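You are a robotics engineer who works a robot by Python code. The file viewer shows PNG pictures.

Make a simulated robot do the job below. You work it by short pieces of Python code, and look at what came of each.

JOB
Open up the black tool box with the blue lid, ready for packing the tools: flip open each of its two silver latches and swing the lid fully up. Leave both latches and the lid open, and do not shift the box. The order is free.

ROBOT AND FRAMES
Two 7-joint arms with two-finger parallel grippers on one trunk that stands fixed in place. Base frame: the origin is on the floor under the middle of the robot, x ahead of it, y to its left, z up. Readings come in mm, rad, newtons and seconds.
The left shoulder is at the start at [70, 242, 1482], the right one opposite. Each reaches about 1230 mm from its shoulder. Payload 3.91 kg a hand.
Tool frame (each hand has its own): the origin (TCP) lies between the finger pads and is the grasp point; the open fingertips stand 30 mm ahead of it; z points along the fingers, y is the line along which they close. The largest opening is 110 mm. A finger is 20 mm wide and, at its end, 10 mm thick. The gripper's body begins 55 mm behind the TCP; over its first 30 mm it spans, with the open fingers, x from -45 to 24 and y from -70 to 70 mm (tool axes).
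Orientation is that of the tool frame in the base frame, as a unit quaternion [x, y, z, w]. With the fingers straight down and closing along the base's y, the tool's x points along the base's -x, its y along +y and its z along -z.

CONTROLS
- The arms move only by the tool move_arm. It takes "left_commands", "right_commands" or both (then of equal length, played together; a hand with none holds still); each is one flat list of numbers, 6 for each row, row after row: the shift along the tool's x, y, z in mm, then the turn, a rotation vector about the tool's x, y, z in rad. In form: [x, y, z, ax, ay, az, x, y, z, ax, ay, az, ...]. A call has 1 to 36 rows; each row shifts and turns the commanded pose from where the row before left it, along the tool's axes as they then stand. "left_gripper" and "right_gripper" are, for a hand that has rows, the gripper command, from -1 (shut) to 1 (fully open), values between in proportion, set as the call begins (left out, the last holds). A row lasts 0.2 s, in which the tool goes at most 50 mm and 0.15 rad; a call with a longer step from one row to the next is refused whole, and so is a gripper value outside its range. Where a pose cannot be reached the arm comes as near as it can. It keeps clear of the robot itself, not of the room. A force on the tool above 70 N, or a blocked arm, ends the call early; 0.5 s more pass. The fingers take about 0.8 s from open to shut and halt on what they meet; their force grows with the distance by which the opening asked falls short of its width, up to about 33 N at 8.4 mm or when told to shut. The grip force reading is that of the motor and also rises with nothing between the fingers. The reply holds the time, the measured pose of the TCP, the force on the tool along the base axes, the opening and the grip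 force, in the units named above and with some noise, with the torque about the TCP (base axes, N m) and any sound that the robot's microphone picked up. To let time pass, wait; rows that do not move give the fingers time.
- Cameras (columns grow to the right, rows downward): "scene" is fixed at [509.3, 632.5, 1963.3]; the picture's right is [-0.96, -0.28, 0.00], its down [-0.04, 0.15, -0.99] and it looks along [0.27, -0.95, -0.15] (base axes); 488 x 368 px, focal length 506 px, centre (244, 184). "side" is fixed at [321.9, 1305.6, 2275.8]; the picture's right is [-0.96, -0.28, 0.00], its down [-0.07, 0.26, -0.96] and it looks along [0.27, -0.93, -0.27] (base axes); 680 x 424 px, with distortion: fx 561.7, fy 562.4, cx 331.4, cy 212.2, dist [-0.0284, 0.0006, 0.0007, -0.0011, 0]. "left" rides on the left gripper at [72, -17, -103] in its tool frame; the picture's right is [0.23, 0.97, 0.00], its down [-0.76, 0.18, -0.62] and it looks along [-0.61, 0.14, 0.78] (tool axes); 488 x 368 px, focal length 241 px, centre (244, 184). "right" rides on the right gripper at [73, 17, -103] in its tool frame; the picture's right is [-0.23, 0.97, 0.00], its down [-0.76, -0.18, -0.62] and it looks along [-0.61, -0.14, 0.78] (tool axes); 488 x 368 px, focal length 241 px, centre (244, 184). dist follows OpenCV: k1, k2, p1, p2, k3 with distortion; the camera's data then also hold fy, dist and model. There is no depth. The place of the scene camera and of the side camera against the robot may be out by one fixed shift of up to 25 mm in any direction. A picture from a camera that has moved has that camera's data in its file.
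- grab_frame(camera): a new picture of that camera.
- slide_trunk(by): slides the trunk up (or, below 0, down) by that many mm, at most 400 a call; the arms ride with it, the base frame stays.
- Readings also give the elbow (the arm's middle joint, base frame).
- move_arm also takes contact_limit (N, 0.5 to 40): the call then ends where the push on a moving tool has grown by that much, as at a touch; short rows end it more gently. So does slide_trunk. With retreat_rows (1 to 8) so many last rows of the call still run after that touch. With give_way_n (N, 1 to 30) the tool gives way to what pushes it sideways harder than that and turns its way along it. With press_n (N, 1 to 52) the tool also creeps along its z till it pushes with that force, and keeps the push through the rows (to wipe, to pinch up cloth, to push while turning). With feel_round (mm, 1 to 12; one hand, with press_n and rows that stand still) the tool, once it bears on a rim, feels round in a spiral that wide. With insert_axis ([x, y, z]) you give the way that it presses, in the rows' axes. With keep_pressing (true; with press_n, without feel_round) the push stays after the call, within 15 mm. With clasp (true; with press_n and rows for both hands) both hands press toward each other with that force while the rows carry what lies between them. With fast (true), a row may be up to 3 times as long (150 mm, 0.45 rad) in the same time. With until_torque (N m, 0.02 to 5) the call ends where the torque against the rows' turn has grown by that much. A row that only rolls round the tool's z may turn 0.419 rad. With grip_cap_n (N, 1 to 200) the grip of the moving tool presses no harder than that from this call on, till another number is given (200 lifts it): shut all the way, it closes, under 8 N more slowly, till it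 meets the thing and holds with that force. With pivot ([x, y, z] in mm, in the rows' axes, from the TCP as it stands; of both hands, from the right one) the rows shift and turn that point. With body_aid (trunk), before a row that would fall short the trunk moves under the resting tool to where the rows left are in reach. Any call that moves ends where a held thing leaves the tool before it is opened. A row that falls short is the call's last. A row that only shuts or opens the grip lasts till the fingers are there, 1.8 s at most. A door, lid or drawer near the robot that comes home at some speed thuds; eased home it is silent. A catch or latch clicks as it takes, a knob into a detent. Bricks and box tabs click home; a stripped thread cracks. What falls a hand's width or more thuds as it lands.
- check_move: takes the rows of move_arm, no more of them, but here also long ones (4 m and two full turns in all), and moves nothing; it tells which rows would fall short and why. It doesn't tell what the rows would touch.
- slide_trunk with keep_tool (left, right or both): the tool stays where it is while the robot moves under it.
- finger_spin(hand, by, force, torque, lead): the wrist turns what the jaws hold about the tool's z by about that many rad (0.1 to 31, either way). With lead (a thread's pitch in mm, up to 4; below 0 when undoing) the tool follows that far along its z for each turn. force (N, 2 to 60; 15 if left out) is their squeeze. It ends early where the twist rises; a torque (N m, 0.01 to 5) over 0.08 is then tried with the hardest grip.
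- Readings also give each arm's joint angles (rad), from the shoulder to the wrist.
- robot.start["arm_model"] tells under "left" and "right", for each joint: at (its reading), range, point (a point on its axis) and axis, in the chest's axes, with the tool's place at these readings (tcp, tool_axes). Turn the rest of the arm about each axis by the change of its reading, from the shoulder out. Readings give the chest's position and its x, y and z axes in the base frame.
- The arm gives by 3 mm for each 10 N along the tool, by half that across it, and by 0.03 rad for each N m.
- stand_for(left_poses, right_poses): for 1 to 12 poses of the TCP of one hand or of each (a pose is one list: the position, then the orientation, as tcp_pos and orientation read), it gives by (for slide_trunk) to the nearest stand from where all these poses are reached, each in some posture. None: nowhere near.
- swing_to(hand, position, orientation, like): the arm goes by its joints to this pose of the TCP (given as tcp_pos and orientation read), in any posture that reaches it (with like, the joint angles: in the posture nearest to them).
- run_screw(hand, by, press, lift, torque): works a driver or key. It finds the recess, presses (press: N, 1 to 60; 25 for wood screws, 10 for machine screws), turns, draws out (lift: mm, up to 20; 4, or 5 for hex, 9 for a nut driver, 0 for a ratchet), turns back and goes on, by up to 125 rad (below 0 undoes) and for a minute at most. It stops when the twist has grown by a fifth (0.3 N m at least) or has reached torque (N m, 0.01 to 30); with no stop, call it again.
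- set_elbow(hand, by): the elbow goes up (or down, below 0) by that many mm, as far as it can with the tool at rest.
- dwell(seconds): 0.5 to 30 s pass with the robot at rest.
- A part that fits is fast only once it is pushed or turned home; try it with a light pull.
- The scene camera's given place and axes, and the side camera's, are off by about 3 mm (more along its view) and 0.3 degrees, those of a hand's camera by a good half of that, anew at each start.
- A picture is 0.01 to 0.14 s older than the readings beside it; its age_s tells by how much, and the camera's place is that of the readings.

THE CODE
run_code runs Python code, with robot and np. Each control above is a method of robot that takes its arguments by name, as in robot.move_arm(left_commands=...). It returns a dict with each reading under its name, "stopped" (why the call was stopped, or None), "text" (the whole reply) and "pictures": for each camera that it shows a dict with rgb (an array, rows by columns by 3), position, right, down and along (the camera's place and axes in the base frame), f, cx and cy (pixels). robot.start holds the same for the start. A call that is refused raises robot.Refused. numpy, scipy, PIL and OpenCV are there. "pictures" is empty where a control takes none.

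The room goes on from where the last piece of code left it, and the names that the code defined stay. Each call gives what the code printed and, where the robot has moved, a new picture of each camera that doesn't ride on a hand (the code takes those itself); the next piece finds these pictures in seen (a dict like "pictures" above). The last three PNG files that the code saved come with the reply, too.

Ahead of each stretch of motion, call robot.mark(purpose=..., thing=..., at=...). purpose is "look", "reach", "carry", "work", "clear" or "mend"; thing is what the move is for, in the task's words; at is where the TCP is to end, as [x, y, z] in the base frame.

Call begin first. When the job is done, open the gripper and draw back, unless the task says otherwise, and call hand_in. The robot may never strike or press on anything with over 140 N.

Request:
begin()

```text
The code runs in /workdir/runs/start0.
time_s: 0.0
left_tcp_pos: [639.7, 53.2, 2004.2]
left_orientation: [0.0, 1.0, 0.001, 0.0]
left_force: [0.6, 0.2, -0.4]
left_torque: [0.05, -0.01, -0.03]
left_width: 109.9
left_gripper_force: 0.1
left_joint angles: [2.709, 0.272, -2.032, 1.098, -0.567, 2.007, -2.347]
left_elbow: [306.2, 355.8, 1955.6]
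right_tcp_pos: [424.5, -341.9, 1998.1]
right_orientation: [0.001, 1.0, 0.003, 0.003]
right_force: [0.0, 0.1, 0.1]
right_torque: [-0.01, 0.02, 0.0]
right_width: 110.3
right_gripper_force: 0.1
right_joint angles: [0.182, 2.559, 0.529, 1.559, -0.436, 2.014, -2.665]
right_elbow: [19.3, -524.9, 1941.6]
trunk travel left (down, up): [-927.0, 13.0]
chest position: [7.7, -2.9, 1481.9]
chest axes: [[1.0, 0.0, -0.0054], [0.0, 1.0, 0.0018], [0.0054, -0.0018, 1.0]]
at 0 s; pictures: scene, side
```

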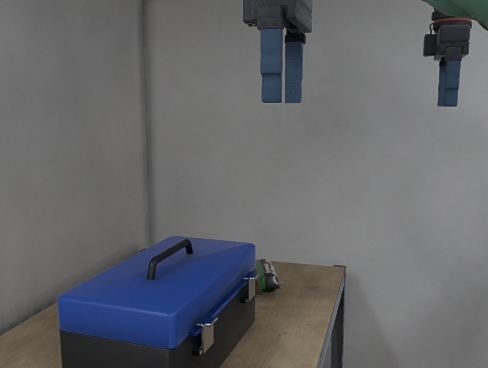

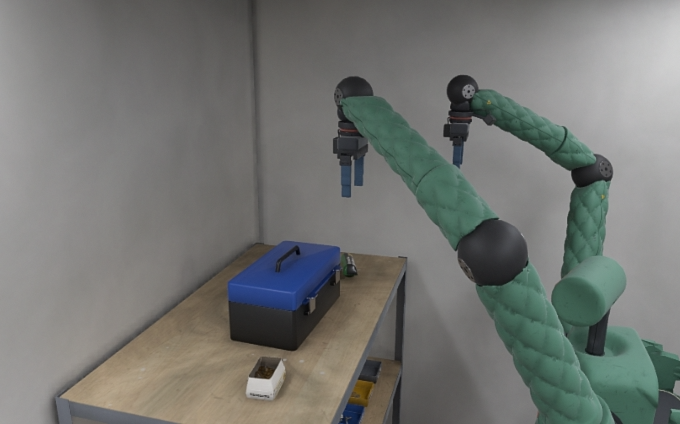

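```python
from PIL import Image
import cv2, json
print(robot.start.keys())
print(robot.start['arm_model'])
P={}
for c in ['scene','side','left','right']:
    r=robot.grab_frame(camera=c)
    P[c]=r['pictures'][c]
    print(c,{k:v for k,v in P[c].items() if k!='rgb'})
def save(p,name,box=None,s=3):
    im=Image.fromarray(np.asarray(p['rgb']).astype(np.uint8))
    if box: im=im.crop(box)
    im=im.resize((im.width*s,im.height*s),Image.BICUBIC); im.save(name)
save(P['scene'],'a.png',(40,210,360,368),4)
save(P['side'],'b.png',(210,225,380,365),7)
Image.fromarray(np.hstack([P['left']['rgb'],P['right']['rgb']])).resize((1952,736),Image.BICUBIC).save('c.png')
```

```text
dict_keys(['stopped', 'text', 'time_s', 'left_tcp_pos', 'left_orientation', 'left_force', 'left_torque', 'left_width', 'left_gripper_force', 'left_joint angles', 'left_elbow', 'right_tcp_pos', 'right_orientation', 'right_force', 'right_torque', 'right_width', 'right_gripper_force', 'right_joint angles', 'right_elbow', 'trunk travel left (down, up)', 'chest position', 'chest axes', 'pictures', 'arm_model'])
{'left': {'at': [2.70945, 0.27175, -2.03226, 1.09799, -0.56723, 2.00765, -2.34764], 'range': [[-1.15192, 2.96706], [-0.40143, 2.56563], [-2.56563, 2.56563], [0.03491, 2.51327], [-2.86234, 2.86234], [-2.00713, 2.00713], [-3.00197, 3.00197]], 'point': [[62.0, 158.5, 0.8], [62.0, 245.2, 0.6], [126.7, 289.0, 142.8], [296.3, 359.2, 475.9], [401.8, 279.7, 573.2], [616.0, 60.7, 719.5], [616.5, 60.6, 664.5]], 'axis': [[0.0, -1.0, 0.0018], [-0.9103, 0.0008, 0.4139], [-0.3987, -0.27, -0.8764], [0.7657, 0.428, -0.4802], [-0.6309, 0.6449, -0.4312], [0.713, 0.7011, 0.0054], [-0.0102, 0.0027, 0.9999]], 'slides': [False, False, False, False, False, False, False], 'tcp': [617.9, 60.2, 529.6], 'tool_axes': [[-0.9999, -0.0002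, -0.0102], [-0.0001, 1.0, -0.0027], [0.0102, -0.0027, -0.9999]]}, 'right': {'at': [0.18117, 2.55848, 0.52796, 1.55858, -0.43651, 2.01341, -2.66459], 'range': [[-1.15192, 2.96706], [-0.40143, 2.56563], [-2.56563, 2.56563], [0.03491, 2.51327], [-2.86234, 2.86234], [-2.00713, 2.00713], [-3.00197, 3.00197]], 'point': [[62.0, -153.2, 1.3], [62.0, -239.8, 1.5], [36.9, -328.9, 134.7], [7.8, -521.2, 461.7], [128.8, -475.5, 562.6], [398.8, -334.8, 712.6], [399.7, -334.8, 657.6]], 'axis': [[0.0, -1.0, 0.0018], [-0.9827, -0.0003, -0.1854], [-0.1548, -0.5492, 0.8212], [-0.5833, 0.7217, 0.3727], [0.7954, 0.4146, 0.4421], [-0.459, 0.8884, -0.0072], [0.0168, 0.0006, -0.9999]], 'slides': [False, False, False, False, False, False, False], 'tcp': [402.0, -334.7, 522.7], 'tool_axes': [[-0.9999, 0.0, -0.0168], [0.0, 1.0, 0.0006], [0.0168, 0.0006, -0.9999]]}}
scene {'position': array([ 509.3,  632.5, 1963.3]), 'right': array([-0.9607, -0.2774,  0.    ]), 'down': array([-0.0425,  0.1471, -0.9882]), 'along': array([ 0.2742, -0.9494, -0.1531]), 'f': 505.5, 'cx': 244.0, 'cy': 184.0, 'age_s': 0.1}
side {'position': array([ 321.9, 1305.6, 2275.8]), 'right': array([-0.9608, -0.2774,  0.    ]), 'down': array([-0.0745,  0.2579, -0.9633]), 'along': array([ 0.2672, -0.9255, -0.2684]), 'f': 561.7, 'cx': 331.4, 'cy': 212.2, 'fy': 562.4, 'dist': array([-0.0284,  0.0006,  0.0007, -0.0011,  0.    ]), 'model': 'radial', 'age_s': 0.11}
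left {'position': array([ 567.2,   35.4, 2108.9]), 'right': array([-0.227 ,  0.9739,  0.0017]), 'down': array([0.7626, 0.1766, 0.6223]), 'along': array([ 0.6057,  0.1426, -0.7828]), 'f': 241.4, 'cx': 244.0, 'cy': 184.0, 'age_s': 0.028}
right {'position': array([ 351.5, -324.8, 2099.2]), 'right': array([0.2287, 0.9735, 0.0053]), 'down': array([ 0.7573, -0.1813,  0.6274]), 'along': array([ 0.6117, -0.1395, -0.7787]), 'f': 241.4, 'cx': 244.0, 'cy': 184.0, 'age_s': 0.04}
at 0 s; pictures: a.png, b.png, c.png
```

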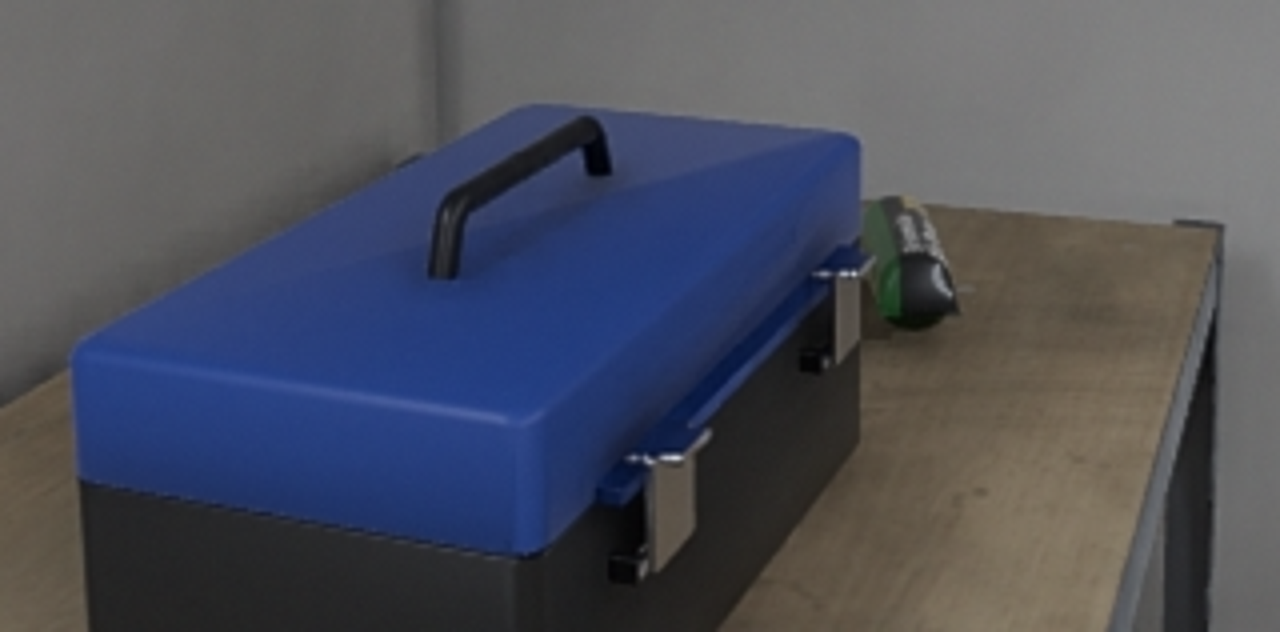

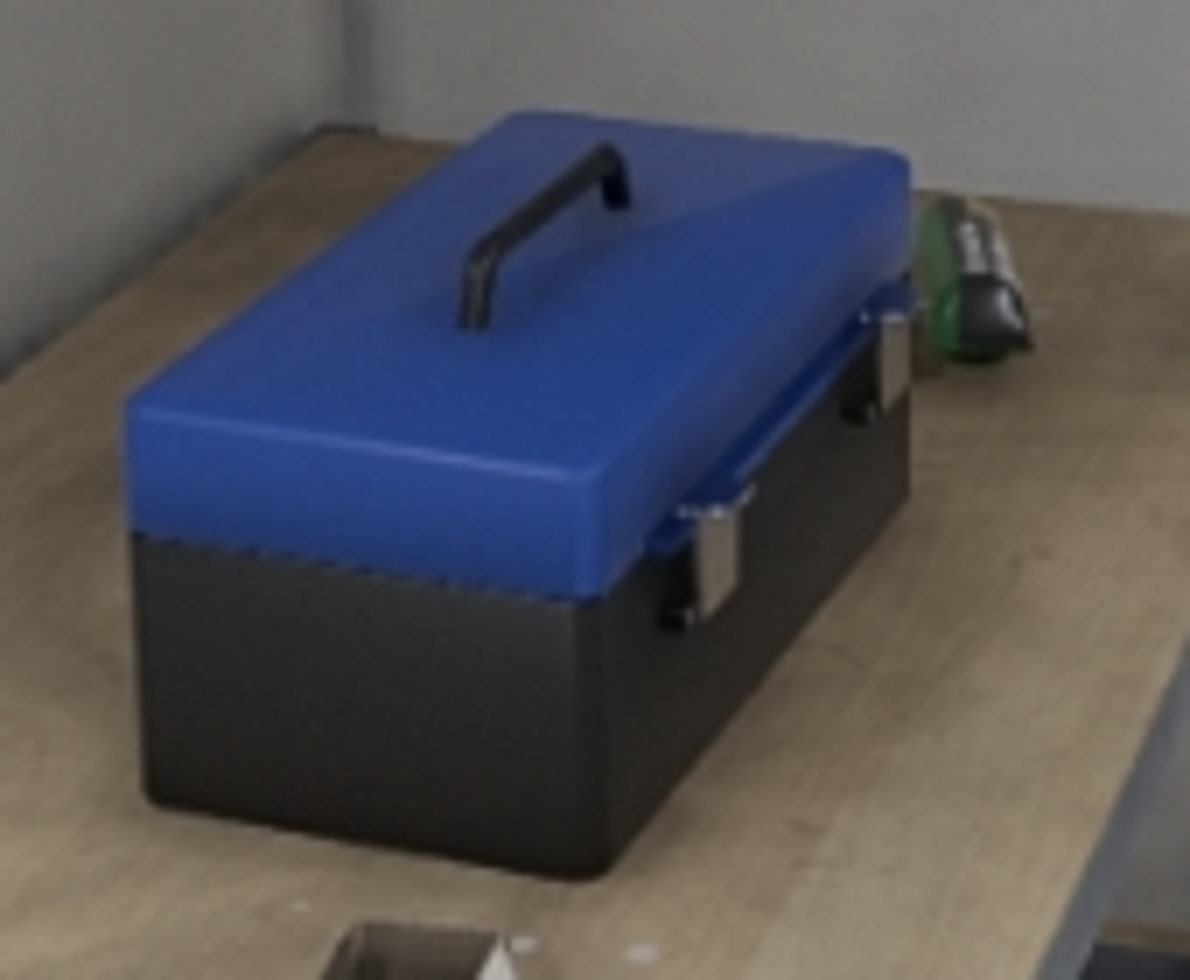

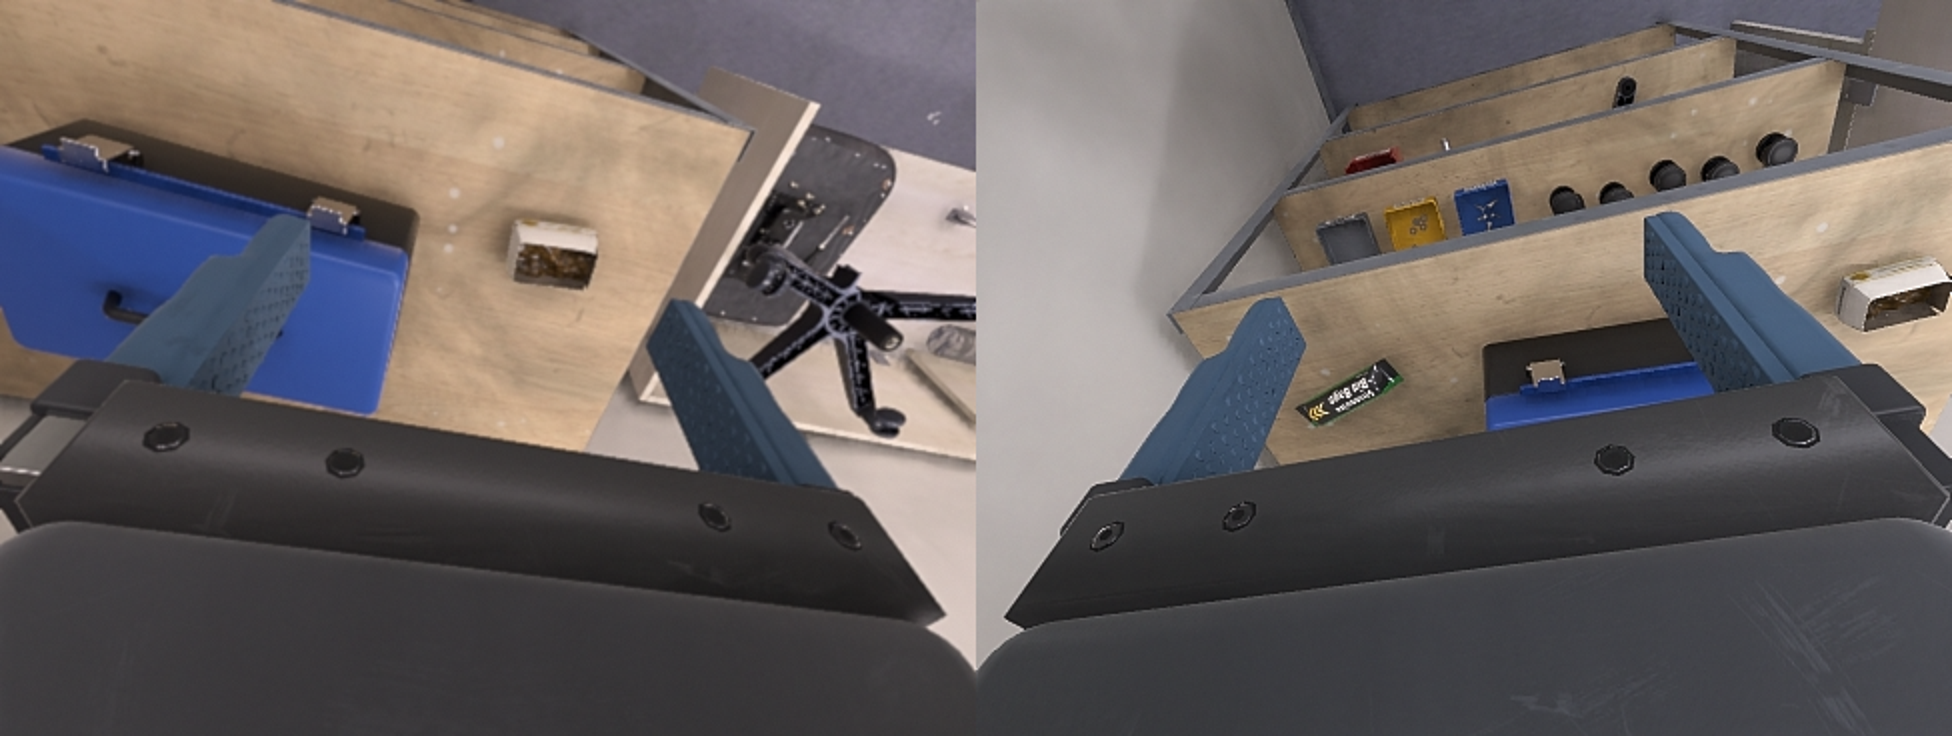

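```python
def grab(c,n=6):
    ps=[robot.grab_frame(camera=c)['pictures'][c] for i in range(n)]
    p=dict(ps[-1]); p['rgb']=np.mean([q['rgb'].astype(float) for q in ps],0)
    for k in ['position','right','down','along']: p[k]=np.mean([q[k] for q in ps],0)
    return p
for c in P: P[c]=grab(c)
def save(p,name,box=None,s=3,grid=0,gamma=1.0,pts=None):
    a=np.clip(np.asarray(p['rgb']).astype(float),0,255)
    a=(255*(a/255)**gamma).astype(np.uint8)
    im=Image.fromarray(a)
    if box is None: box=(0,0,im.width,im.height)
    im=im.crop(box)
    im=np.array(im.resize((im.width*s,im.height*s),Image.BICUBIC))
    if grid:
        for u in range((box[0]//grid+1)*grid,box[2],grid):
            x=int((u-box[0])*s); cv2.line(im,(x,0),(x,8),(255,255,0),1); cv2.putText(im,str(u),(x-12,22),0,0.4,(255,255,0),1)
            for v in range((box[1]//grid+1)*grid,box[3],grid):
                cv2.circle(im,(x,int((v-box[1])*s)),1,(255,255,0),-1)
        for v in range((box[1]//grid+1)*grid,box[3],grid):
            y=int((v-box[1])*s); cv2.line(im,(0,y),(8,y),(255,255,0),1); cv2.putText(im,str(v),(10,y+4),0,0.4,(255,255,0),1)
    if pts is not None:
        for q in pts:
            cv2.circle(im,(int((q[0]-box[0])*s),int((q[1]-box[1])*s)),3,(255,0,0),1)
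    Image.fromarray(im).save(name)
save(P['left'],'a.png',(0,50,220,215),7,10,0.8)
save(P['right'],'b.png',(240,150,380,225),10,10,0.8)
save(P['scene'],'c.png',(170,260,280,368),10,10,0.6)
```

```text
at 0 s; pictures: a.png, b.png, c.png
```

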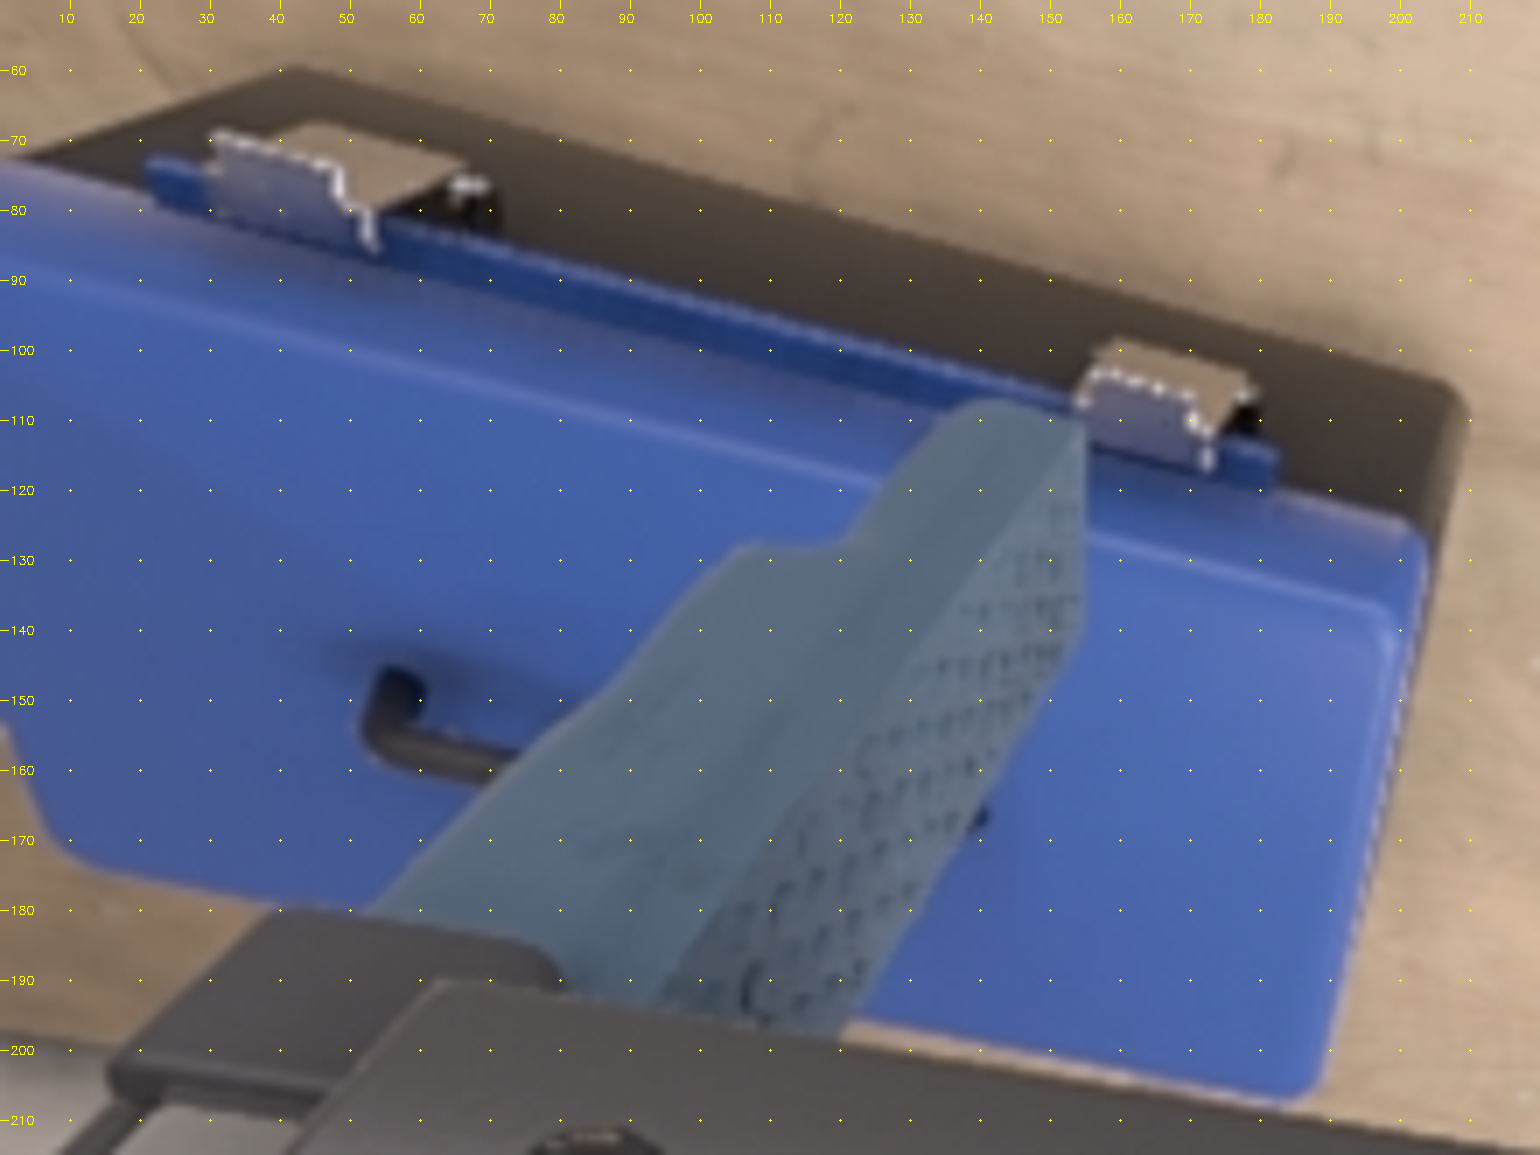

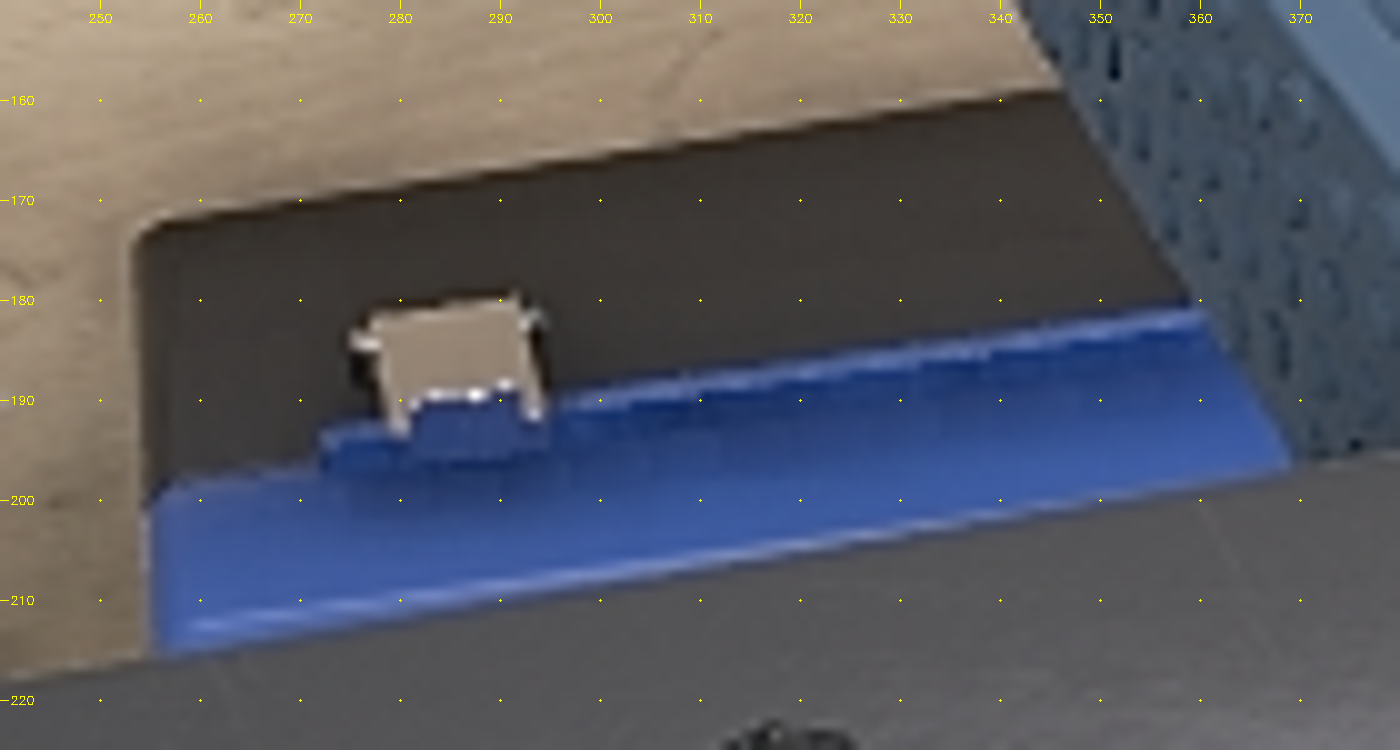

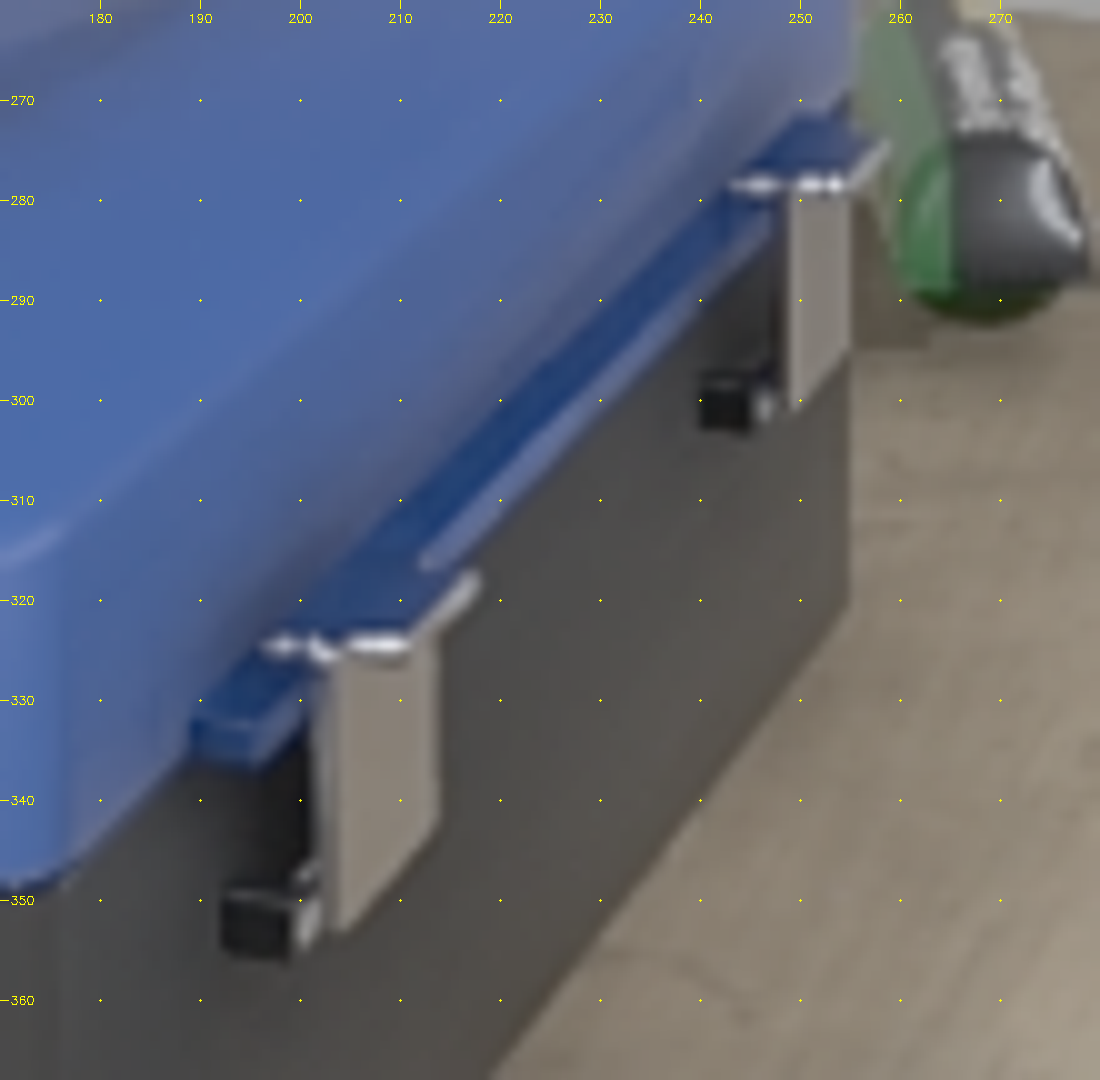

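```python
save(P['side'],'a.png',(220,230,360,360),9,10,0.6)
save(P['scene'],'b.png',(50,225,270,368),7,10,0.6)
save(P['side'],'c.png',None,2,50,0.8)
```

```text
at 0 s; pictures: a.png, b.png, c.png
```

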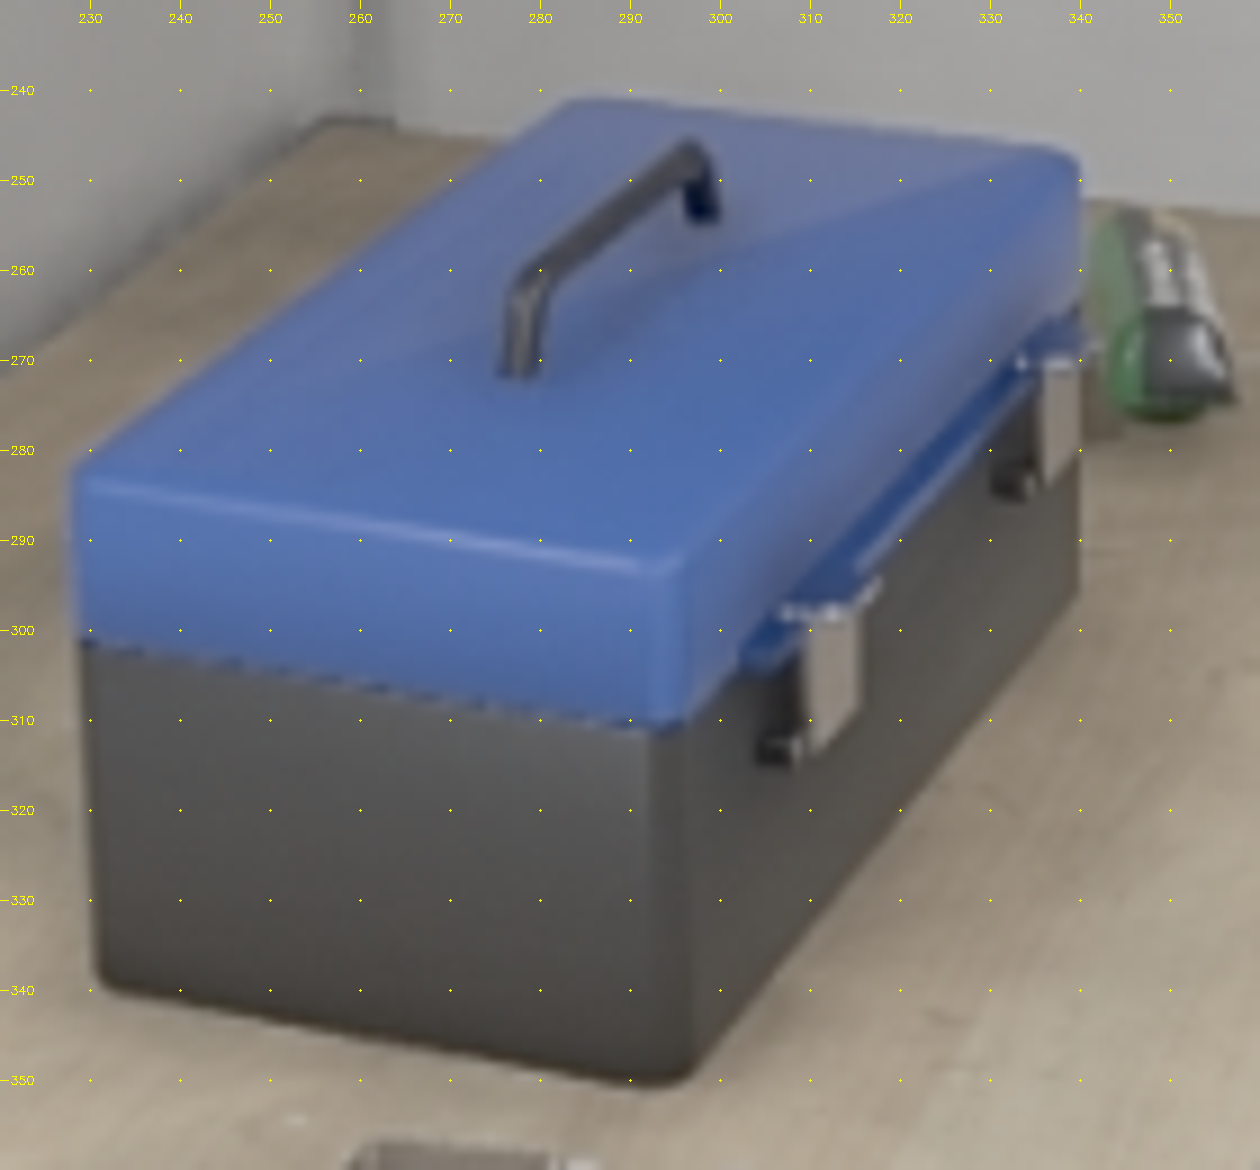

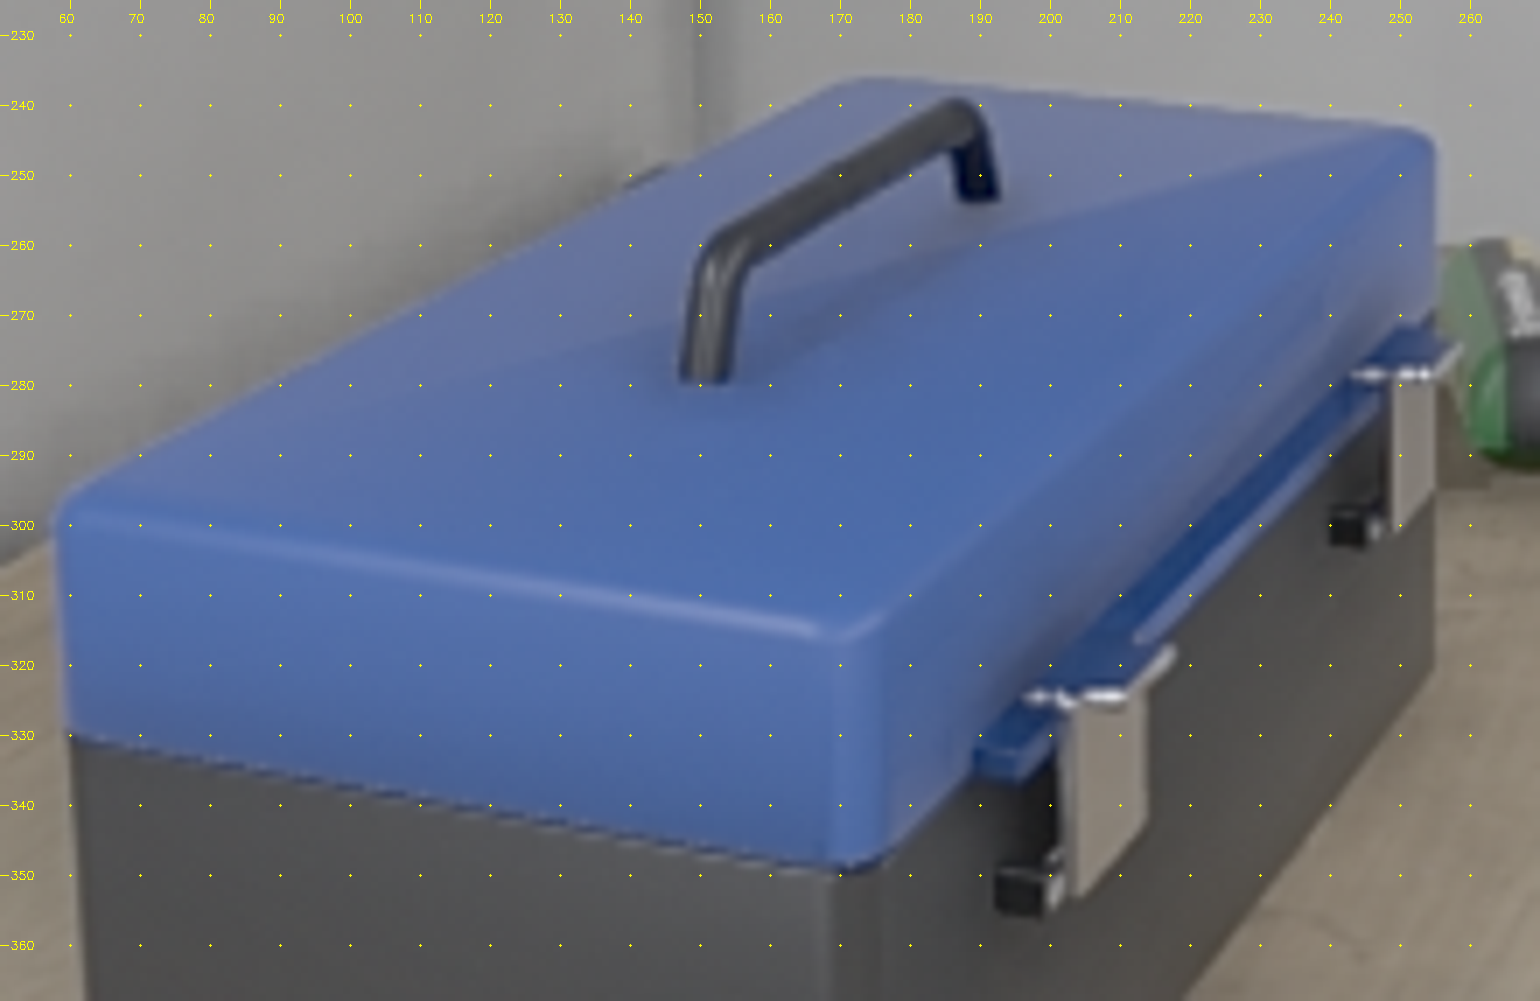

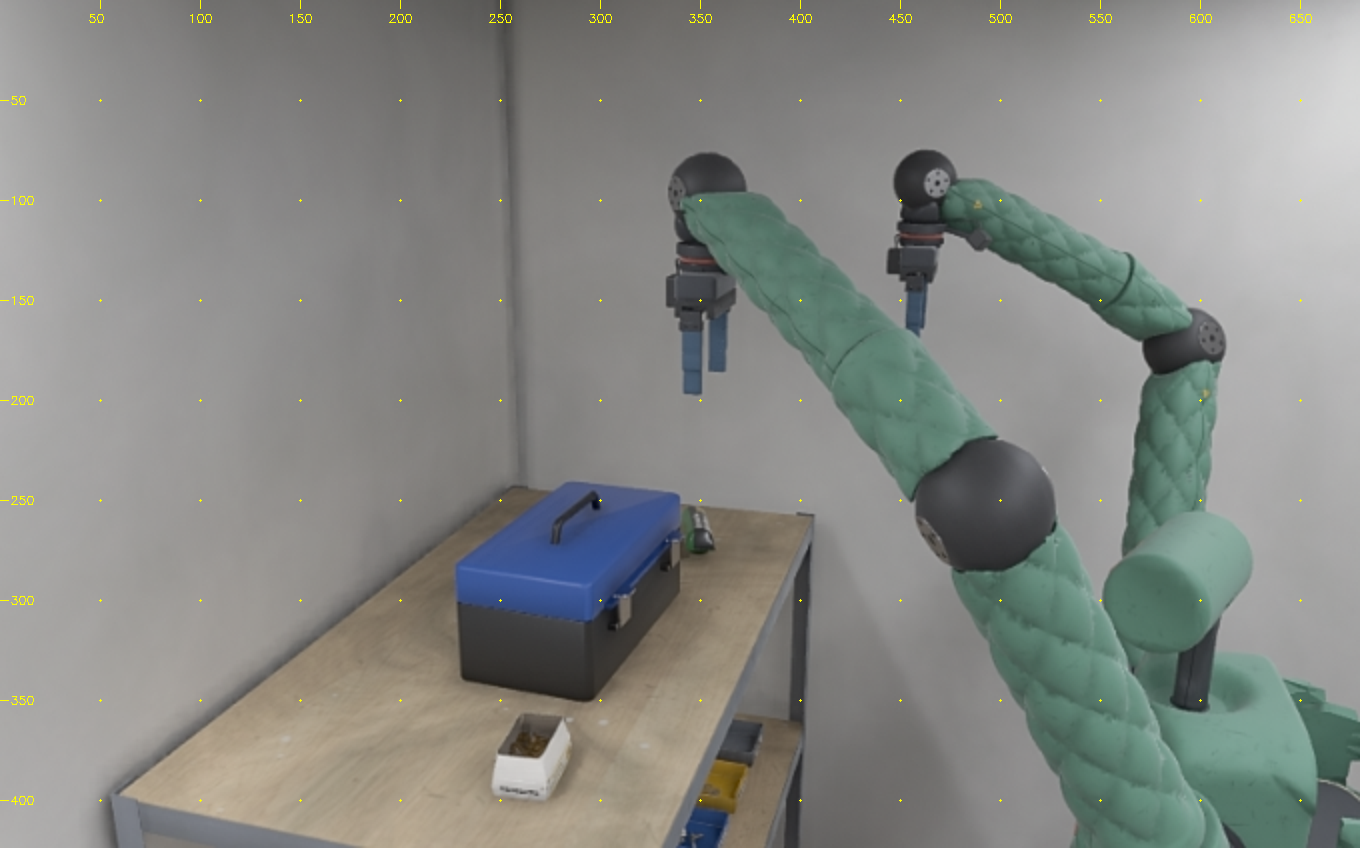

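```python
from scipy.optimize import least_squares
from scipy.spatial.transform import Rotation as R
np.set_printoptions(precision=1,suppress=True,linewidth=160)
def proj(p,X,shift=np.zeros(3),rv=np.zeros(3)):
    X=np.atleast_2d(np.array(X,float))
    M=np.array([p['right'],p['down'],p['along']])
    d=(X-(np.array(p['position'])+shift))@M.T
    d=R.from_rotvec(rv).apply(d)
    x=d[:,0]/d[:,2]; y=d[:,1]/d[:,2]
    if 'dist' in p:
        k1,k2,p1,p2,k3=p['dist']; r2=x*x+y*y; k=1+k1*r2+k2*r2**2+k3*r2**3
        x,y=x*k+2*p1*x*y+p2*(r2+2*x*x), y*k+p1*(r2+2*y*y)+2*p2*x*y
    return np.stack([p['f']*x+p['cx'],p.get('fy',p['f'])*y+p['cy']],1)
obs={
'R_tab-':{'left':(30.5,69),'right':(281.3,190),'scene':(258.7,274.5)},
'R_tab+':{'left':(48.5,73.5),'right':(291.7,188.5),'scene':(254.5,278.5),'side':(339.5,270.3)},
'R_bot-':{'left':(45,67.3),'right':(277.3,181.3),'scene':(255,295)},
'R_bot+':{'left':(66.5,73),'right':(292,179.3),'scene':(249,301.3),'side':(336,284.3)},
'R_hook+':{'left':(53.5,85.5),'scene':(243,278.5),'side':(333,270.3)},
'R_pin+':{'left':(69.5,76.5),'right':(294.3,181.7),'scene':(246.3,300.7),'side':(334.2,283.7)},
'L_tab-':{'left':(156.3,103),'scene':(217.5,317.5),'side':(317.7,294.3)},
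'L_tab+':{'left':(170.8,106.5),'scene':(210.7,324.5),'side':(314.5,298)},
'L_bot-':{'left':(159.3,98),'scene':(214,342),'side':(315.3,308.5)},
'L_bot+':{'left':(178,103),'scene':(204.2,353.3),'side':(310.7,313.8)},
'L_hook+':{'left':(172.5,117),'scene':(196,324.5),'side':(306.8,297.8)},
'L_pin+':{'left':(179.5,106),'scene':(200.5,352.5),'side':(308.3,313.3)},
'lip+top':{'left':(182.5,114.5),'scene':(195.3,333.3),'side':(305.3,303)},
'handle-':{'left':(57.5,148.3),'scene':(189.8,253),'side':(298,254.2)},
'lidFL_seam':{'left':(204.7,124.5),'scene':(172.3,350.5),'side':(294.5,311.5)},
'boxFL_bot':{'left':(210.8,105),'side':(295,351.5)},
'boxFR_bot':{'left':(42,58.7),'right':(252.7,172.5),'scene':(255.7,319.5),'side':(340.5,295.5)},
'lidFR_seam':{'right':(254.3,199.2),'scene':(255.7,269),'side':(340.5,263.5)},
'lidBL_top':{'left':(187,208.5),'scene':(56.5,296),'side':(227,282)},
'lidBL_seam':{'scene':(58.5,330),'side':(228,301)},
'handle+':{'scene':(150.7,279),'side':(277.6,271.3)},
}
cams=['scene','side','left','right']
def bundle(obs,P,cams):
    names=list(obs)
    def unpack(v):
        sh=v[:3]; C={}
        for i,c in enumerate(['scene','side','left','right']):
            t=v[3+6*i:6+6*i]; r=v[6+6*i:9+6*i]
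            C[c]=(t,r)
        return sh,C,v[27:].reshape(-1,3)
    def corr(c,sh,C):
        b=c.rstrip('0123456789'); t,r=C[b]
        if b in('scene','side'): return sh+t,r
        M=np.array([P[c]['right'],P[c]['down'],P[c]['along']])
        return t@M,r
    def f(v):
        sh,C,X=unpack(v); e=[sh/15]
        for c in C:
            k=1 if c in('scene','side') else .6
            e+= [C[c][0]/(3*k),C[c][1]/(0.0052*k)]
        for n,x in zip(names,X):
            for c,uv in obs[n].items():
                e.append((proj(P[c],x,*corr(c,sh,C))[0]-uv)/0.6)
        return np.concatenate(e)
    v0=np.r_[np.zeros(27),np.tile([750,-100,1650],len(names))]
    s=least_squares(f,v0,x_scale='jac',loss='soft_l1')
    sh,C,X=unpack(s.x)
    print('shift',sh,'cost',s.cost)
    for c in C: print(c,C[c][0],np.degrees(C[c][1]).round(2).tolist())
    for n,x in zip(names,X):
        print(n,x,{c:(proj(P[c],x,*corr(c,sh,C))[0]-uv).round(1).tolist() for c,uv in obs[n].items()})
    return dict(zip(names,X)),(lambda c:corr(c,sh,C))
X,cor=bundle(obs,P,cams)
```

```text
shift [4.4 9.5 6.9] cost 13.298222825852452
scene [0.6 0.2 0.8] [0.07, 0.1, -0.06]
side [-0.4  0.1 -0.5] [-0.05, 0.06, 0.17]
left [-0.1 -0.2 -0.2] [-0.02, 0.08, -0.05]
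right [0.1 0.1 0.2] [0.01, -0.03, -0.03]
R_tab- [ 763.1 -321.6 1628.5] {'left': [0.4, -0.0], 'right': [-0.4, 0.1], 'scene': [0.1, -0.3]}
R_tab+ [ 764.7 -293.1 1628.2] {'left': [-0.4, 0.0], 'right': [0.4, -0.0], 'scene': [-0.0, 0.3], 'side': [-0.0, 0.0]}
R_bot- [ 772.4 -327.6 1580.8] {'left': [0.4, -0.1], 'right': [-0.3, 0.4], 'scene': [0.2, -0.1]}
R_bot+ [ 774.  -287.4 1582. ] {'left': [0.2, -0.0], 'right': [-0.2, 0.4], 'scene': [0.2, 0.0], 'side': [0.1, -0.1]}
R_hook+ [ 786.3 -289.1 1627.8] {'left': [-0.0, 0.2], 'scene': [0.5, 0.1], 'side': [-0.4, -0.1]}
R_pin+ [ 778.7 -281.5 1585.4] {'left': [-0.1, -0.0], 'right': [0.1, -0.3], 'scene': [-0.2, -0.1], 'side': [-0.0, 0.1]}
L_tab- [ 774.9  -96.4 1628.4] {'left': [0.0, -0.5], 'scene': [-0.3, -0.1], 'side': [-0.0, -0.1]}
L_tab+ [ 775.9  -67.7 1628.7] {'left': [0.0, -0.3], 'scene': [-0.1, -0.1], 'side': [-0.2, 0.1]}
L_bot- [ 783.7 -103.1 1581. ] {'left': [-0.0, -0.1], 'scene': [-0.2, 0.2], 'side': [0.3, -0.4]}
L_bot+ [ 785.5  -62.8 1581.1] {'left': [0.0, -0.1], 'scene': [-0.0, -0.1], 'side': [-0.1, 0.1]}
L_hook+ [ 798.6  -63.5 1627.8] {'left': [0.0, -0.1], 'scene': [0.2, -0.2], 'side': [-0.7, 0.2]}
L_pin+ [ 790.4  -58.7 1583.8] {'left': [0.0, -0.1], 'scene': [-0.2, -0.1], 'side': [0.2, 0.1]}
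lip+top [ 792.7  -44.6 1621.8] {'left': [-0.0, 0.6], 'scene': [0.0, 0.2], 'side': [0.7, -0.0]}
handle- [ 898.4 -281.6 1673.5] {'left': [0.0, -0.1], 'scene': [-0.2, 0.1], 'side': [0.3, -0.3]}
lidFL_seam [ 809.3    3.5 1614.9] {'left': [-0.0, 1.2], 'scene': [0.4, 0.0], 'side': [-0.0, 0.2]}
boxFL_bot [ 808.7    3.9 1494.6] {'left': [-0.0, 0.3], 'side': [0.3, 0.1]}
boxFR_bot [ 787.9 -391.1 1496.9] {'left': [-1.4, -0.0], 'right': [1.5, -0.0], 'scene': [-0.0, 0.4], 'side': [-0.2, 0.1]}
lidFR_seam [ 789.8 -396.1 1613.2] {'right': [-0.0, -0.6], 'scene': [-0.2, 0.0], 'side': [-0.1, -0.5]}
lidBL_top [1012.8   -7.9 1672.7] {'left': [-0.0, -0.1], 'scene': [-0.1, -0.0], 'side': [0.1, 0.0]}
lidBL_seam [1013.3   -8.5 1615.1] {'scene': [0.0, 0.1], 'side': [-0.0, -0.1]}
handle+ [ 910.6 -131.9 1668.7] {'scene': [0.1, -0.1], 'side': [-0.1, 0.3]}
at 0 s; pictures: none, as the robot has not moved
```

```python
def backp(c,uv,z,P=P):
    s=least_squares(lambda v:proj(P[c],[v[0],v[1],z],*cor(c))[0]-uv,[800,-100]); return np.r_[s.x,z]
for n,uv in dict(FR=(407,257),BR=(256,243),BL=(56,396),Fm=(335,420),screws=(260,399)).items(): print(n,backp('side',uv,1495))
yaw=-np.arctan2(11.5,225)
D=np.array([np.cos(yaw),np.sin(yaw),0]); Y=np.array([-np.sin(yaw),np.cos(yaw),0]); Z=np.array([0,0,1.])
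def ori(pitch,roll=0):
    # pitch: deg below horizontal (pointing at the box); roll about tool z
    a=np.radians(pitch); z=D*np.cos(a)-Z*np.sin(a); y=Y; x=np.cross(y,z)
    return R.from_matrix(np.array([x,y,z]).T)*R.from_rotvec([0,0,np.radians(roll)])
def rows_from(p0,r0,poses):
    out=[]
    for p,r in poses:
        out+= list(r0.inv().apply(np.array(p)-p0))+list((r0.inv()*r).as_rotvec()); p0,r0=np.array(p),r
    return [float(v) for v in out]
def line(p0,r0,p1,r1,n,ease=True):
    rv=(r0.inv()*r1).as_rotvec(); o=[]
    for i in range(1,n+1):
        t=i/n
        if ease: t=0.5*t+0.5*(3*t*t-2*t**3)
        o.append((p0+(p1-p0)*t,r0*R.from_rotvec(rv*t)))
    return o
def pose(r,h='right'): return np.array(r[h+'_tcp_pos']),R.from_quat(r[h+'_orientation'])
pinR=np.array([777.6,-307.6,1584.6]); pinL=np.array([789.1,-82.9,1584.6])
def uw(pin,u,w): return pin-D*u+Z*w
r60=ori(60); z60=r60.apply([0,0,1])
gR=uw(pinR,3,43)-z60*24
pre=gR-z60*45
p0,r0=pose(robot.start)
print(gR,pre)
path=line(p0,r0,pre,r60,12)
print(robot.check_move(right_commands=rows_from(p0,r0,path))['text'])
gL=uw(pinL,3,43)-z60*24
mid=(pinR+pinL)/2
for roll in (90,-90):
    path=[(pre,r60),(gR,r60),(gR-D*40-Z*46,r60),(gL-z60*30,r60),(gL,r60),(gL-D*40-Z*46,r60),(gL-D*70,r60),(uw(mid,60,45),ori(5,roll)),(uw(mid,20,45),ori(5,roll)),(np.array([820,-197,1720]),ori(-10,roll)),(np.array([890,-201,1790]),ori(-28,roll)),(np.array([990,-206,1826]),ori(0,roll)),(np.array([1070,-210,1815]),ori(20,roll))]
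    print(roll,robot.check_move(right_commands=rows_from(p0,r0,path))['text'])
```

```text
FR [ 629.4 -841.8 1495. ]
BR [1290.2 -830.  1495. ]
BL [1288.9  370.9 1495. ]
Fm [ 619.8  266.3 1495. ]
screws [ 813.6  239.4 1495. ]
[ 762.6 -306.8 1648.4] [ 740.1 -305.7 1687.4]
every row is in reach
90 right hand would fall short: row 10, 11, 12, 13 (row 10: joint 2, 5 at its end (1 is at the shoulder); short by 9.0 mm and 0.017 rad; another posture of the arm reaches the last pose; with body_aid the robot looks for a place from which the rows are in reach)
-90 right hand would fall short: row 10, 11, 12, 13 (row 10: joint 2, 5 at its end (1 is at the shoulder); short by 9.0 mm and 0.017 rad; another posture of the arm reaches the last pose; with body_aid the robot looks for a place from which the rows are in reach)
at 0 s; pictures: scene, side
```

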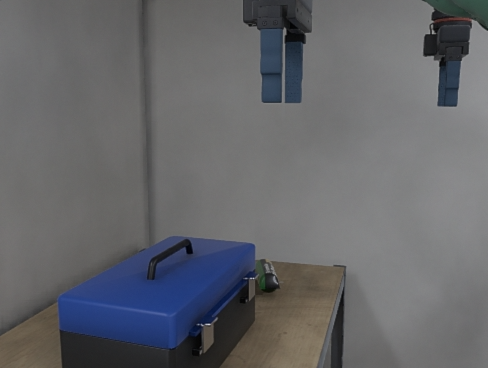

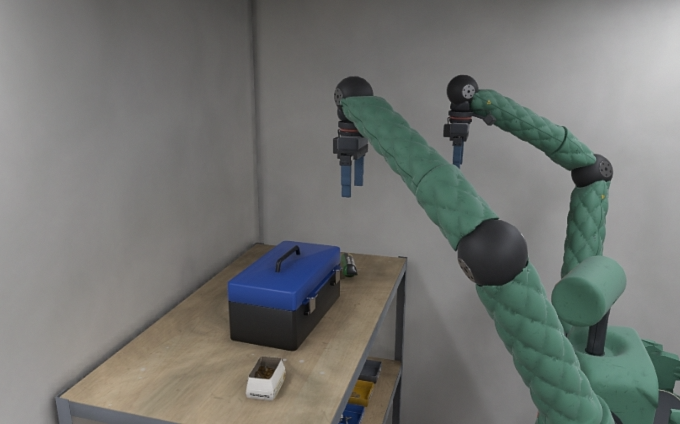

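```python
pl,rl=pose(robot.start,'left')
for roll in (90,-90):
  for up in (-28,-15,0):
    path=[(gL-z60*45,r60),(gL,r60),(gL-D*40-Z*46,r60),(gL-D*60,r60),(gR-z60*30,r60),(gR,r60),(gR-D*40-Z*46,r60),(gR-D*70,r60),(uw(mid,60,45),ori(5,roll)),(uw(mid,20,45),ori(5,roll)),(np.array([820,-197,1720]),ori(up/2,roll)),(np.array([890,-201,1790]),ori(up,roll)),(np.array([990,-206,1826]),ori(up+28,roll)),(np.array([1070,-210,1815]),ori(up+48,roll))]
    print('L',roll,up,robot.check_move(left_commands=rows_from(pl,rl,path))['text'])
AM=robot.start['arm_model']
def fk(h,q,st=robot.start):
    m=AM[h]; T=np.eye(4); pts=[]
    for i in range(7):
        p=np.array(m['point'][i]); a=np.array(m['axis'][i]); a=a/np.linalg.norm(a)
        pts.append(T[:3,:3]@p+T[:3,3])
        Ri=R.from_rotvec(a*(q[i]-m['at'][i])).as_matrix(); Ti=np.eye(4); Ti[:3,:3]=Ri; Ti[:3,3]=p-Ri@p
        T=T@Ti
    C=np.array(st['chest axes']).T; c=np.array(st['chest position'])
    tcp=C@(T[:3,:3]@np.array(m['tcp'])+T[:3,3])+c
    Rm=C@T[:3,:3]@np.array(m['tool_axes']).T
    return tcp,R.from_matrix(Rm),np.array(pts)@C.T+c
for h in('left','right'):
    t,r,pts=fk(h,robot.start[h+'_joint angles']); print(t,r.as_quat().round(3).tolist(),pts[3])
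```

```text
L 90 -28 left hand would fall short: row 14 (row 14: joint 3, 7 at its end (1 is at the shoulder); short by 61.0 mm and 0.262 rad; another posture of the arm reaches the last pose; with body_aid the robot looks for a place from which the rows are in reach)
L 90 -15 left hand would fall short: row 13, 14 (row 13: joint 3, 7 at its end (1 is at the shoulder); short by 20.0 mm and 0.087 rad; no clear posture reaches the last pose from here; with body_aid the robot looks for a place from which the rows are in reach)
L 90 0 left hand would fall short: row 13, 14 (row 13: joint 3, 7 at its end (1 is at the shoulder); short by 62.0 mm and 0.279 rad; no clear posture reaches the last pose from here; with body_aid the robot looks for a place from which the rows are in reach)
L -90 -28 every row is in reach
L -90 -15 every row is in reach
L -90 0 left hand would fall short: row 14 (row 14: the arm is stretched; short by 31.0 mm and 0.14 rad; no clear posture reaches the last pose from here; with body_aid the robot looks for a place from which the rows are in reach)
[ 628.7   56.3 2008.1] [-0.0, 1.0, -0.001, 0.002] [ 306.8  355.6 1956.7]
[ 411.7 -337.8 2002.2] [-0.001, 1.0, 0.001, 0.006] [  17.6 -524.7 1942.7]
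at 0 s; pictures: scene, side
```

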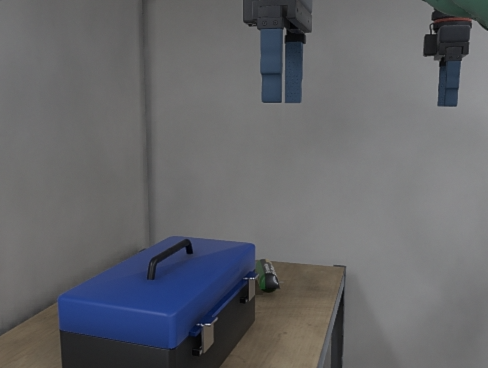

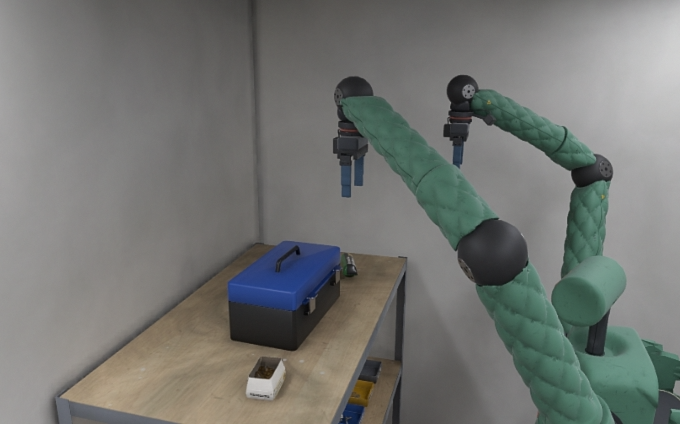

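```python
cmd=[pl.copy(),rl]
last=robot.start
def gw(w): return float(np.clip(w/55-1,-1,1))
def go(poses,w=None,show=True,**kw):
    global last
    a=dict(left_commands=rows_from(cmd[0],cmd[1],poses),**kw)
    if w is not None: a['left_gripper']=gw(w)
    r=robot.move_arm(**a); last=r
    cmd[0],cmd[1]=np.array(poses[-1][0]),poses[-1][1]
    p,q=pose(r,'left')
    if show:
        print('\n'.join(l for l in r['text'].split('\n') if not l.startswith(('right','chest axes','trunk'))))
        print('err',p-cmd[0],np.degrees((q*cmd[1].inv()).as_rotvec()))
    if r['stopped']: cmd[0],cmd[1]=p,q
    return r
preL=gL-z60*40
robot.mark(purpose='reach',thing='left silver latch',at=gL.tolist())
r=go(line(cmd[0],cmd[1],preL,r60,11),w=60)
P['left1']=grab('left'); P['scene1']=grab('scene'); P['right1']=grab('right');P['side1']=grab('side')
save(P['left1'],'a.png',None,3,20,0.8)
save(P['scene1'],'b.png',(150,230,300,368),8,10,0.7)
```

```text
time_s: 3.5
left_tcp_pos: [751.9, -80.2, 1682.5]
left_orientation: [0.024, 0.966, -0.006, 0.258]
left_force: [0.4, 0.3, -0.4]
left_torque: [-0.01, 0.0, -0.02]
left_width: 59.7
left_gripper_force: 0.0
left_joint angles: [2.567, 0.25, -2.122, 1.67, -1.105, 1.121, -1.997]
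left_elbow: [374.6, 345.1, 1918.1]
left joints allow a turn about the tool's z of: [1.047, -5.236]
chest position: [9.3, -3.3, 1480.9]
err [-2.2  0.9 -0.5] [0.1 0.1 0.1]
at 4 s; pictures: scene, side, a.png, b.png
```

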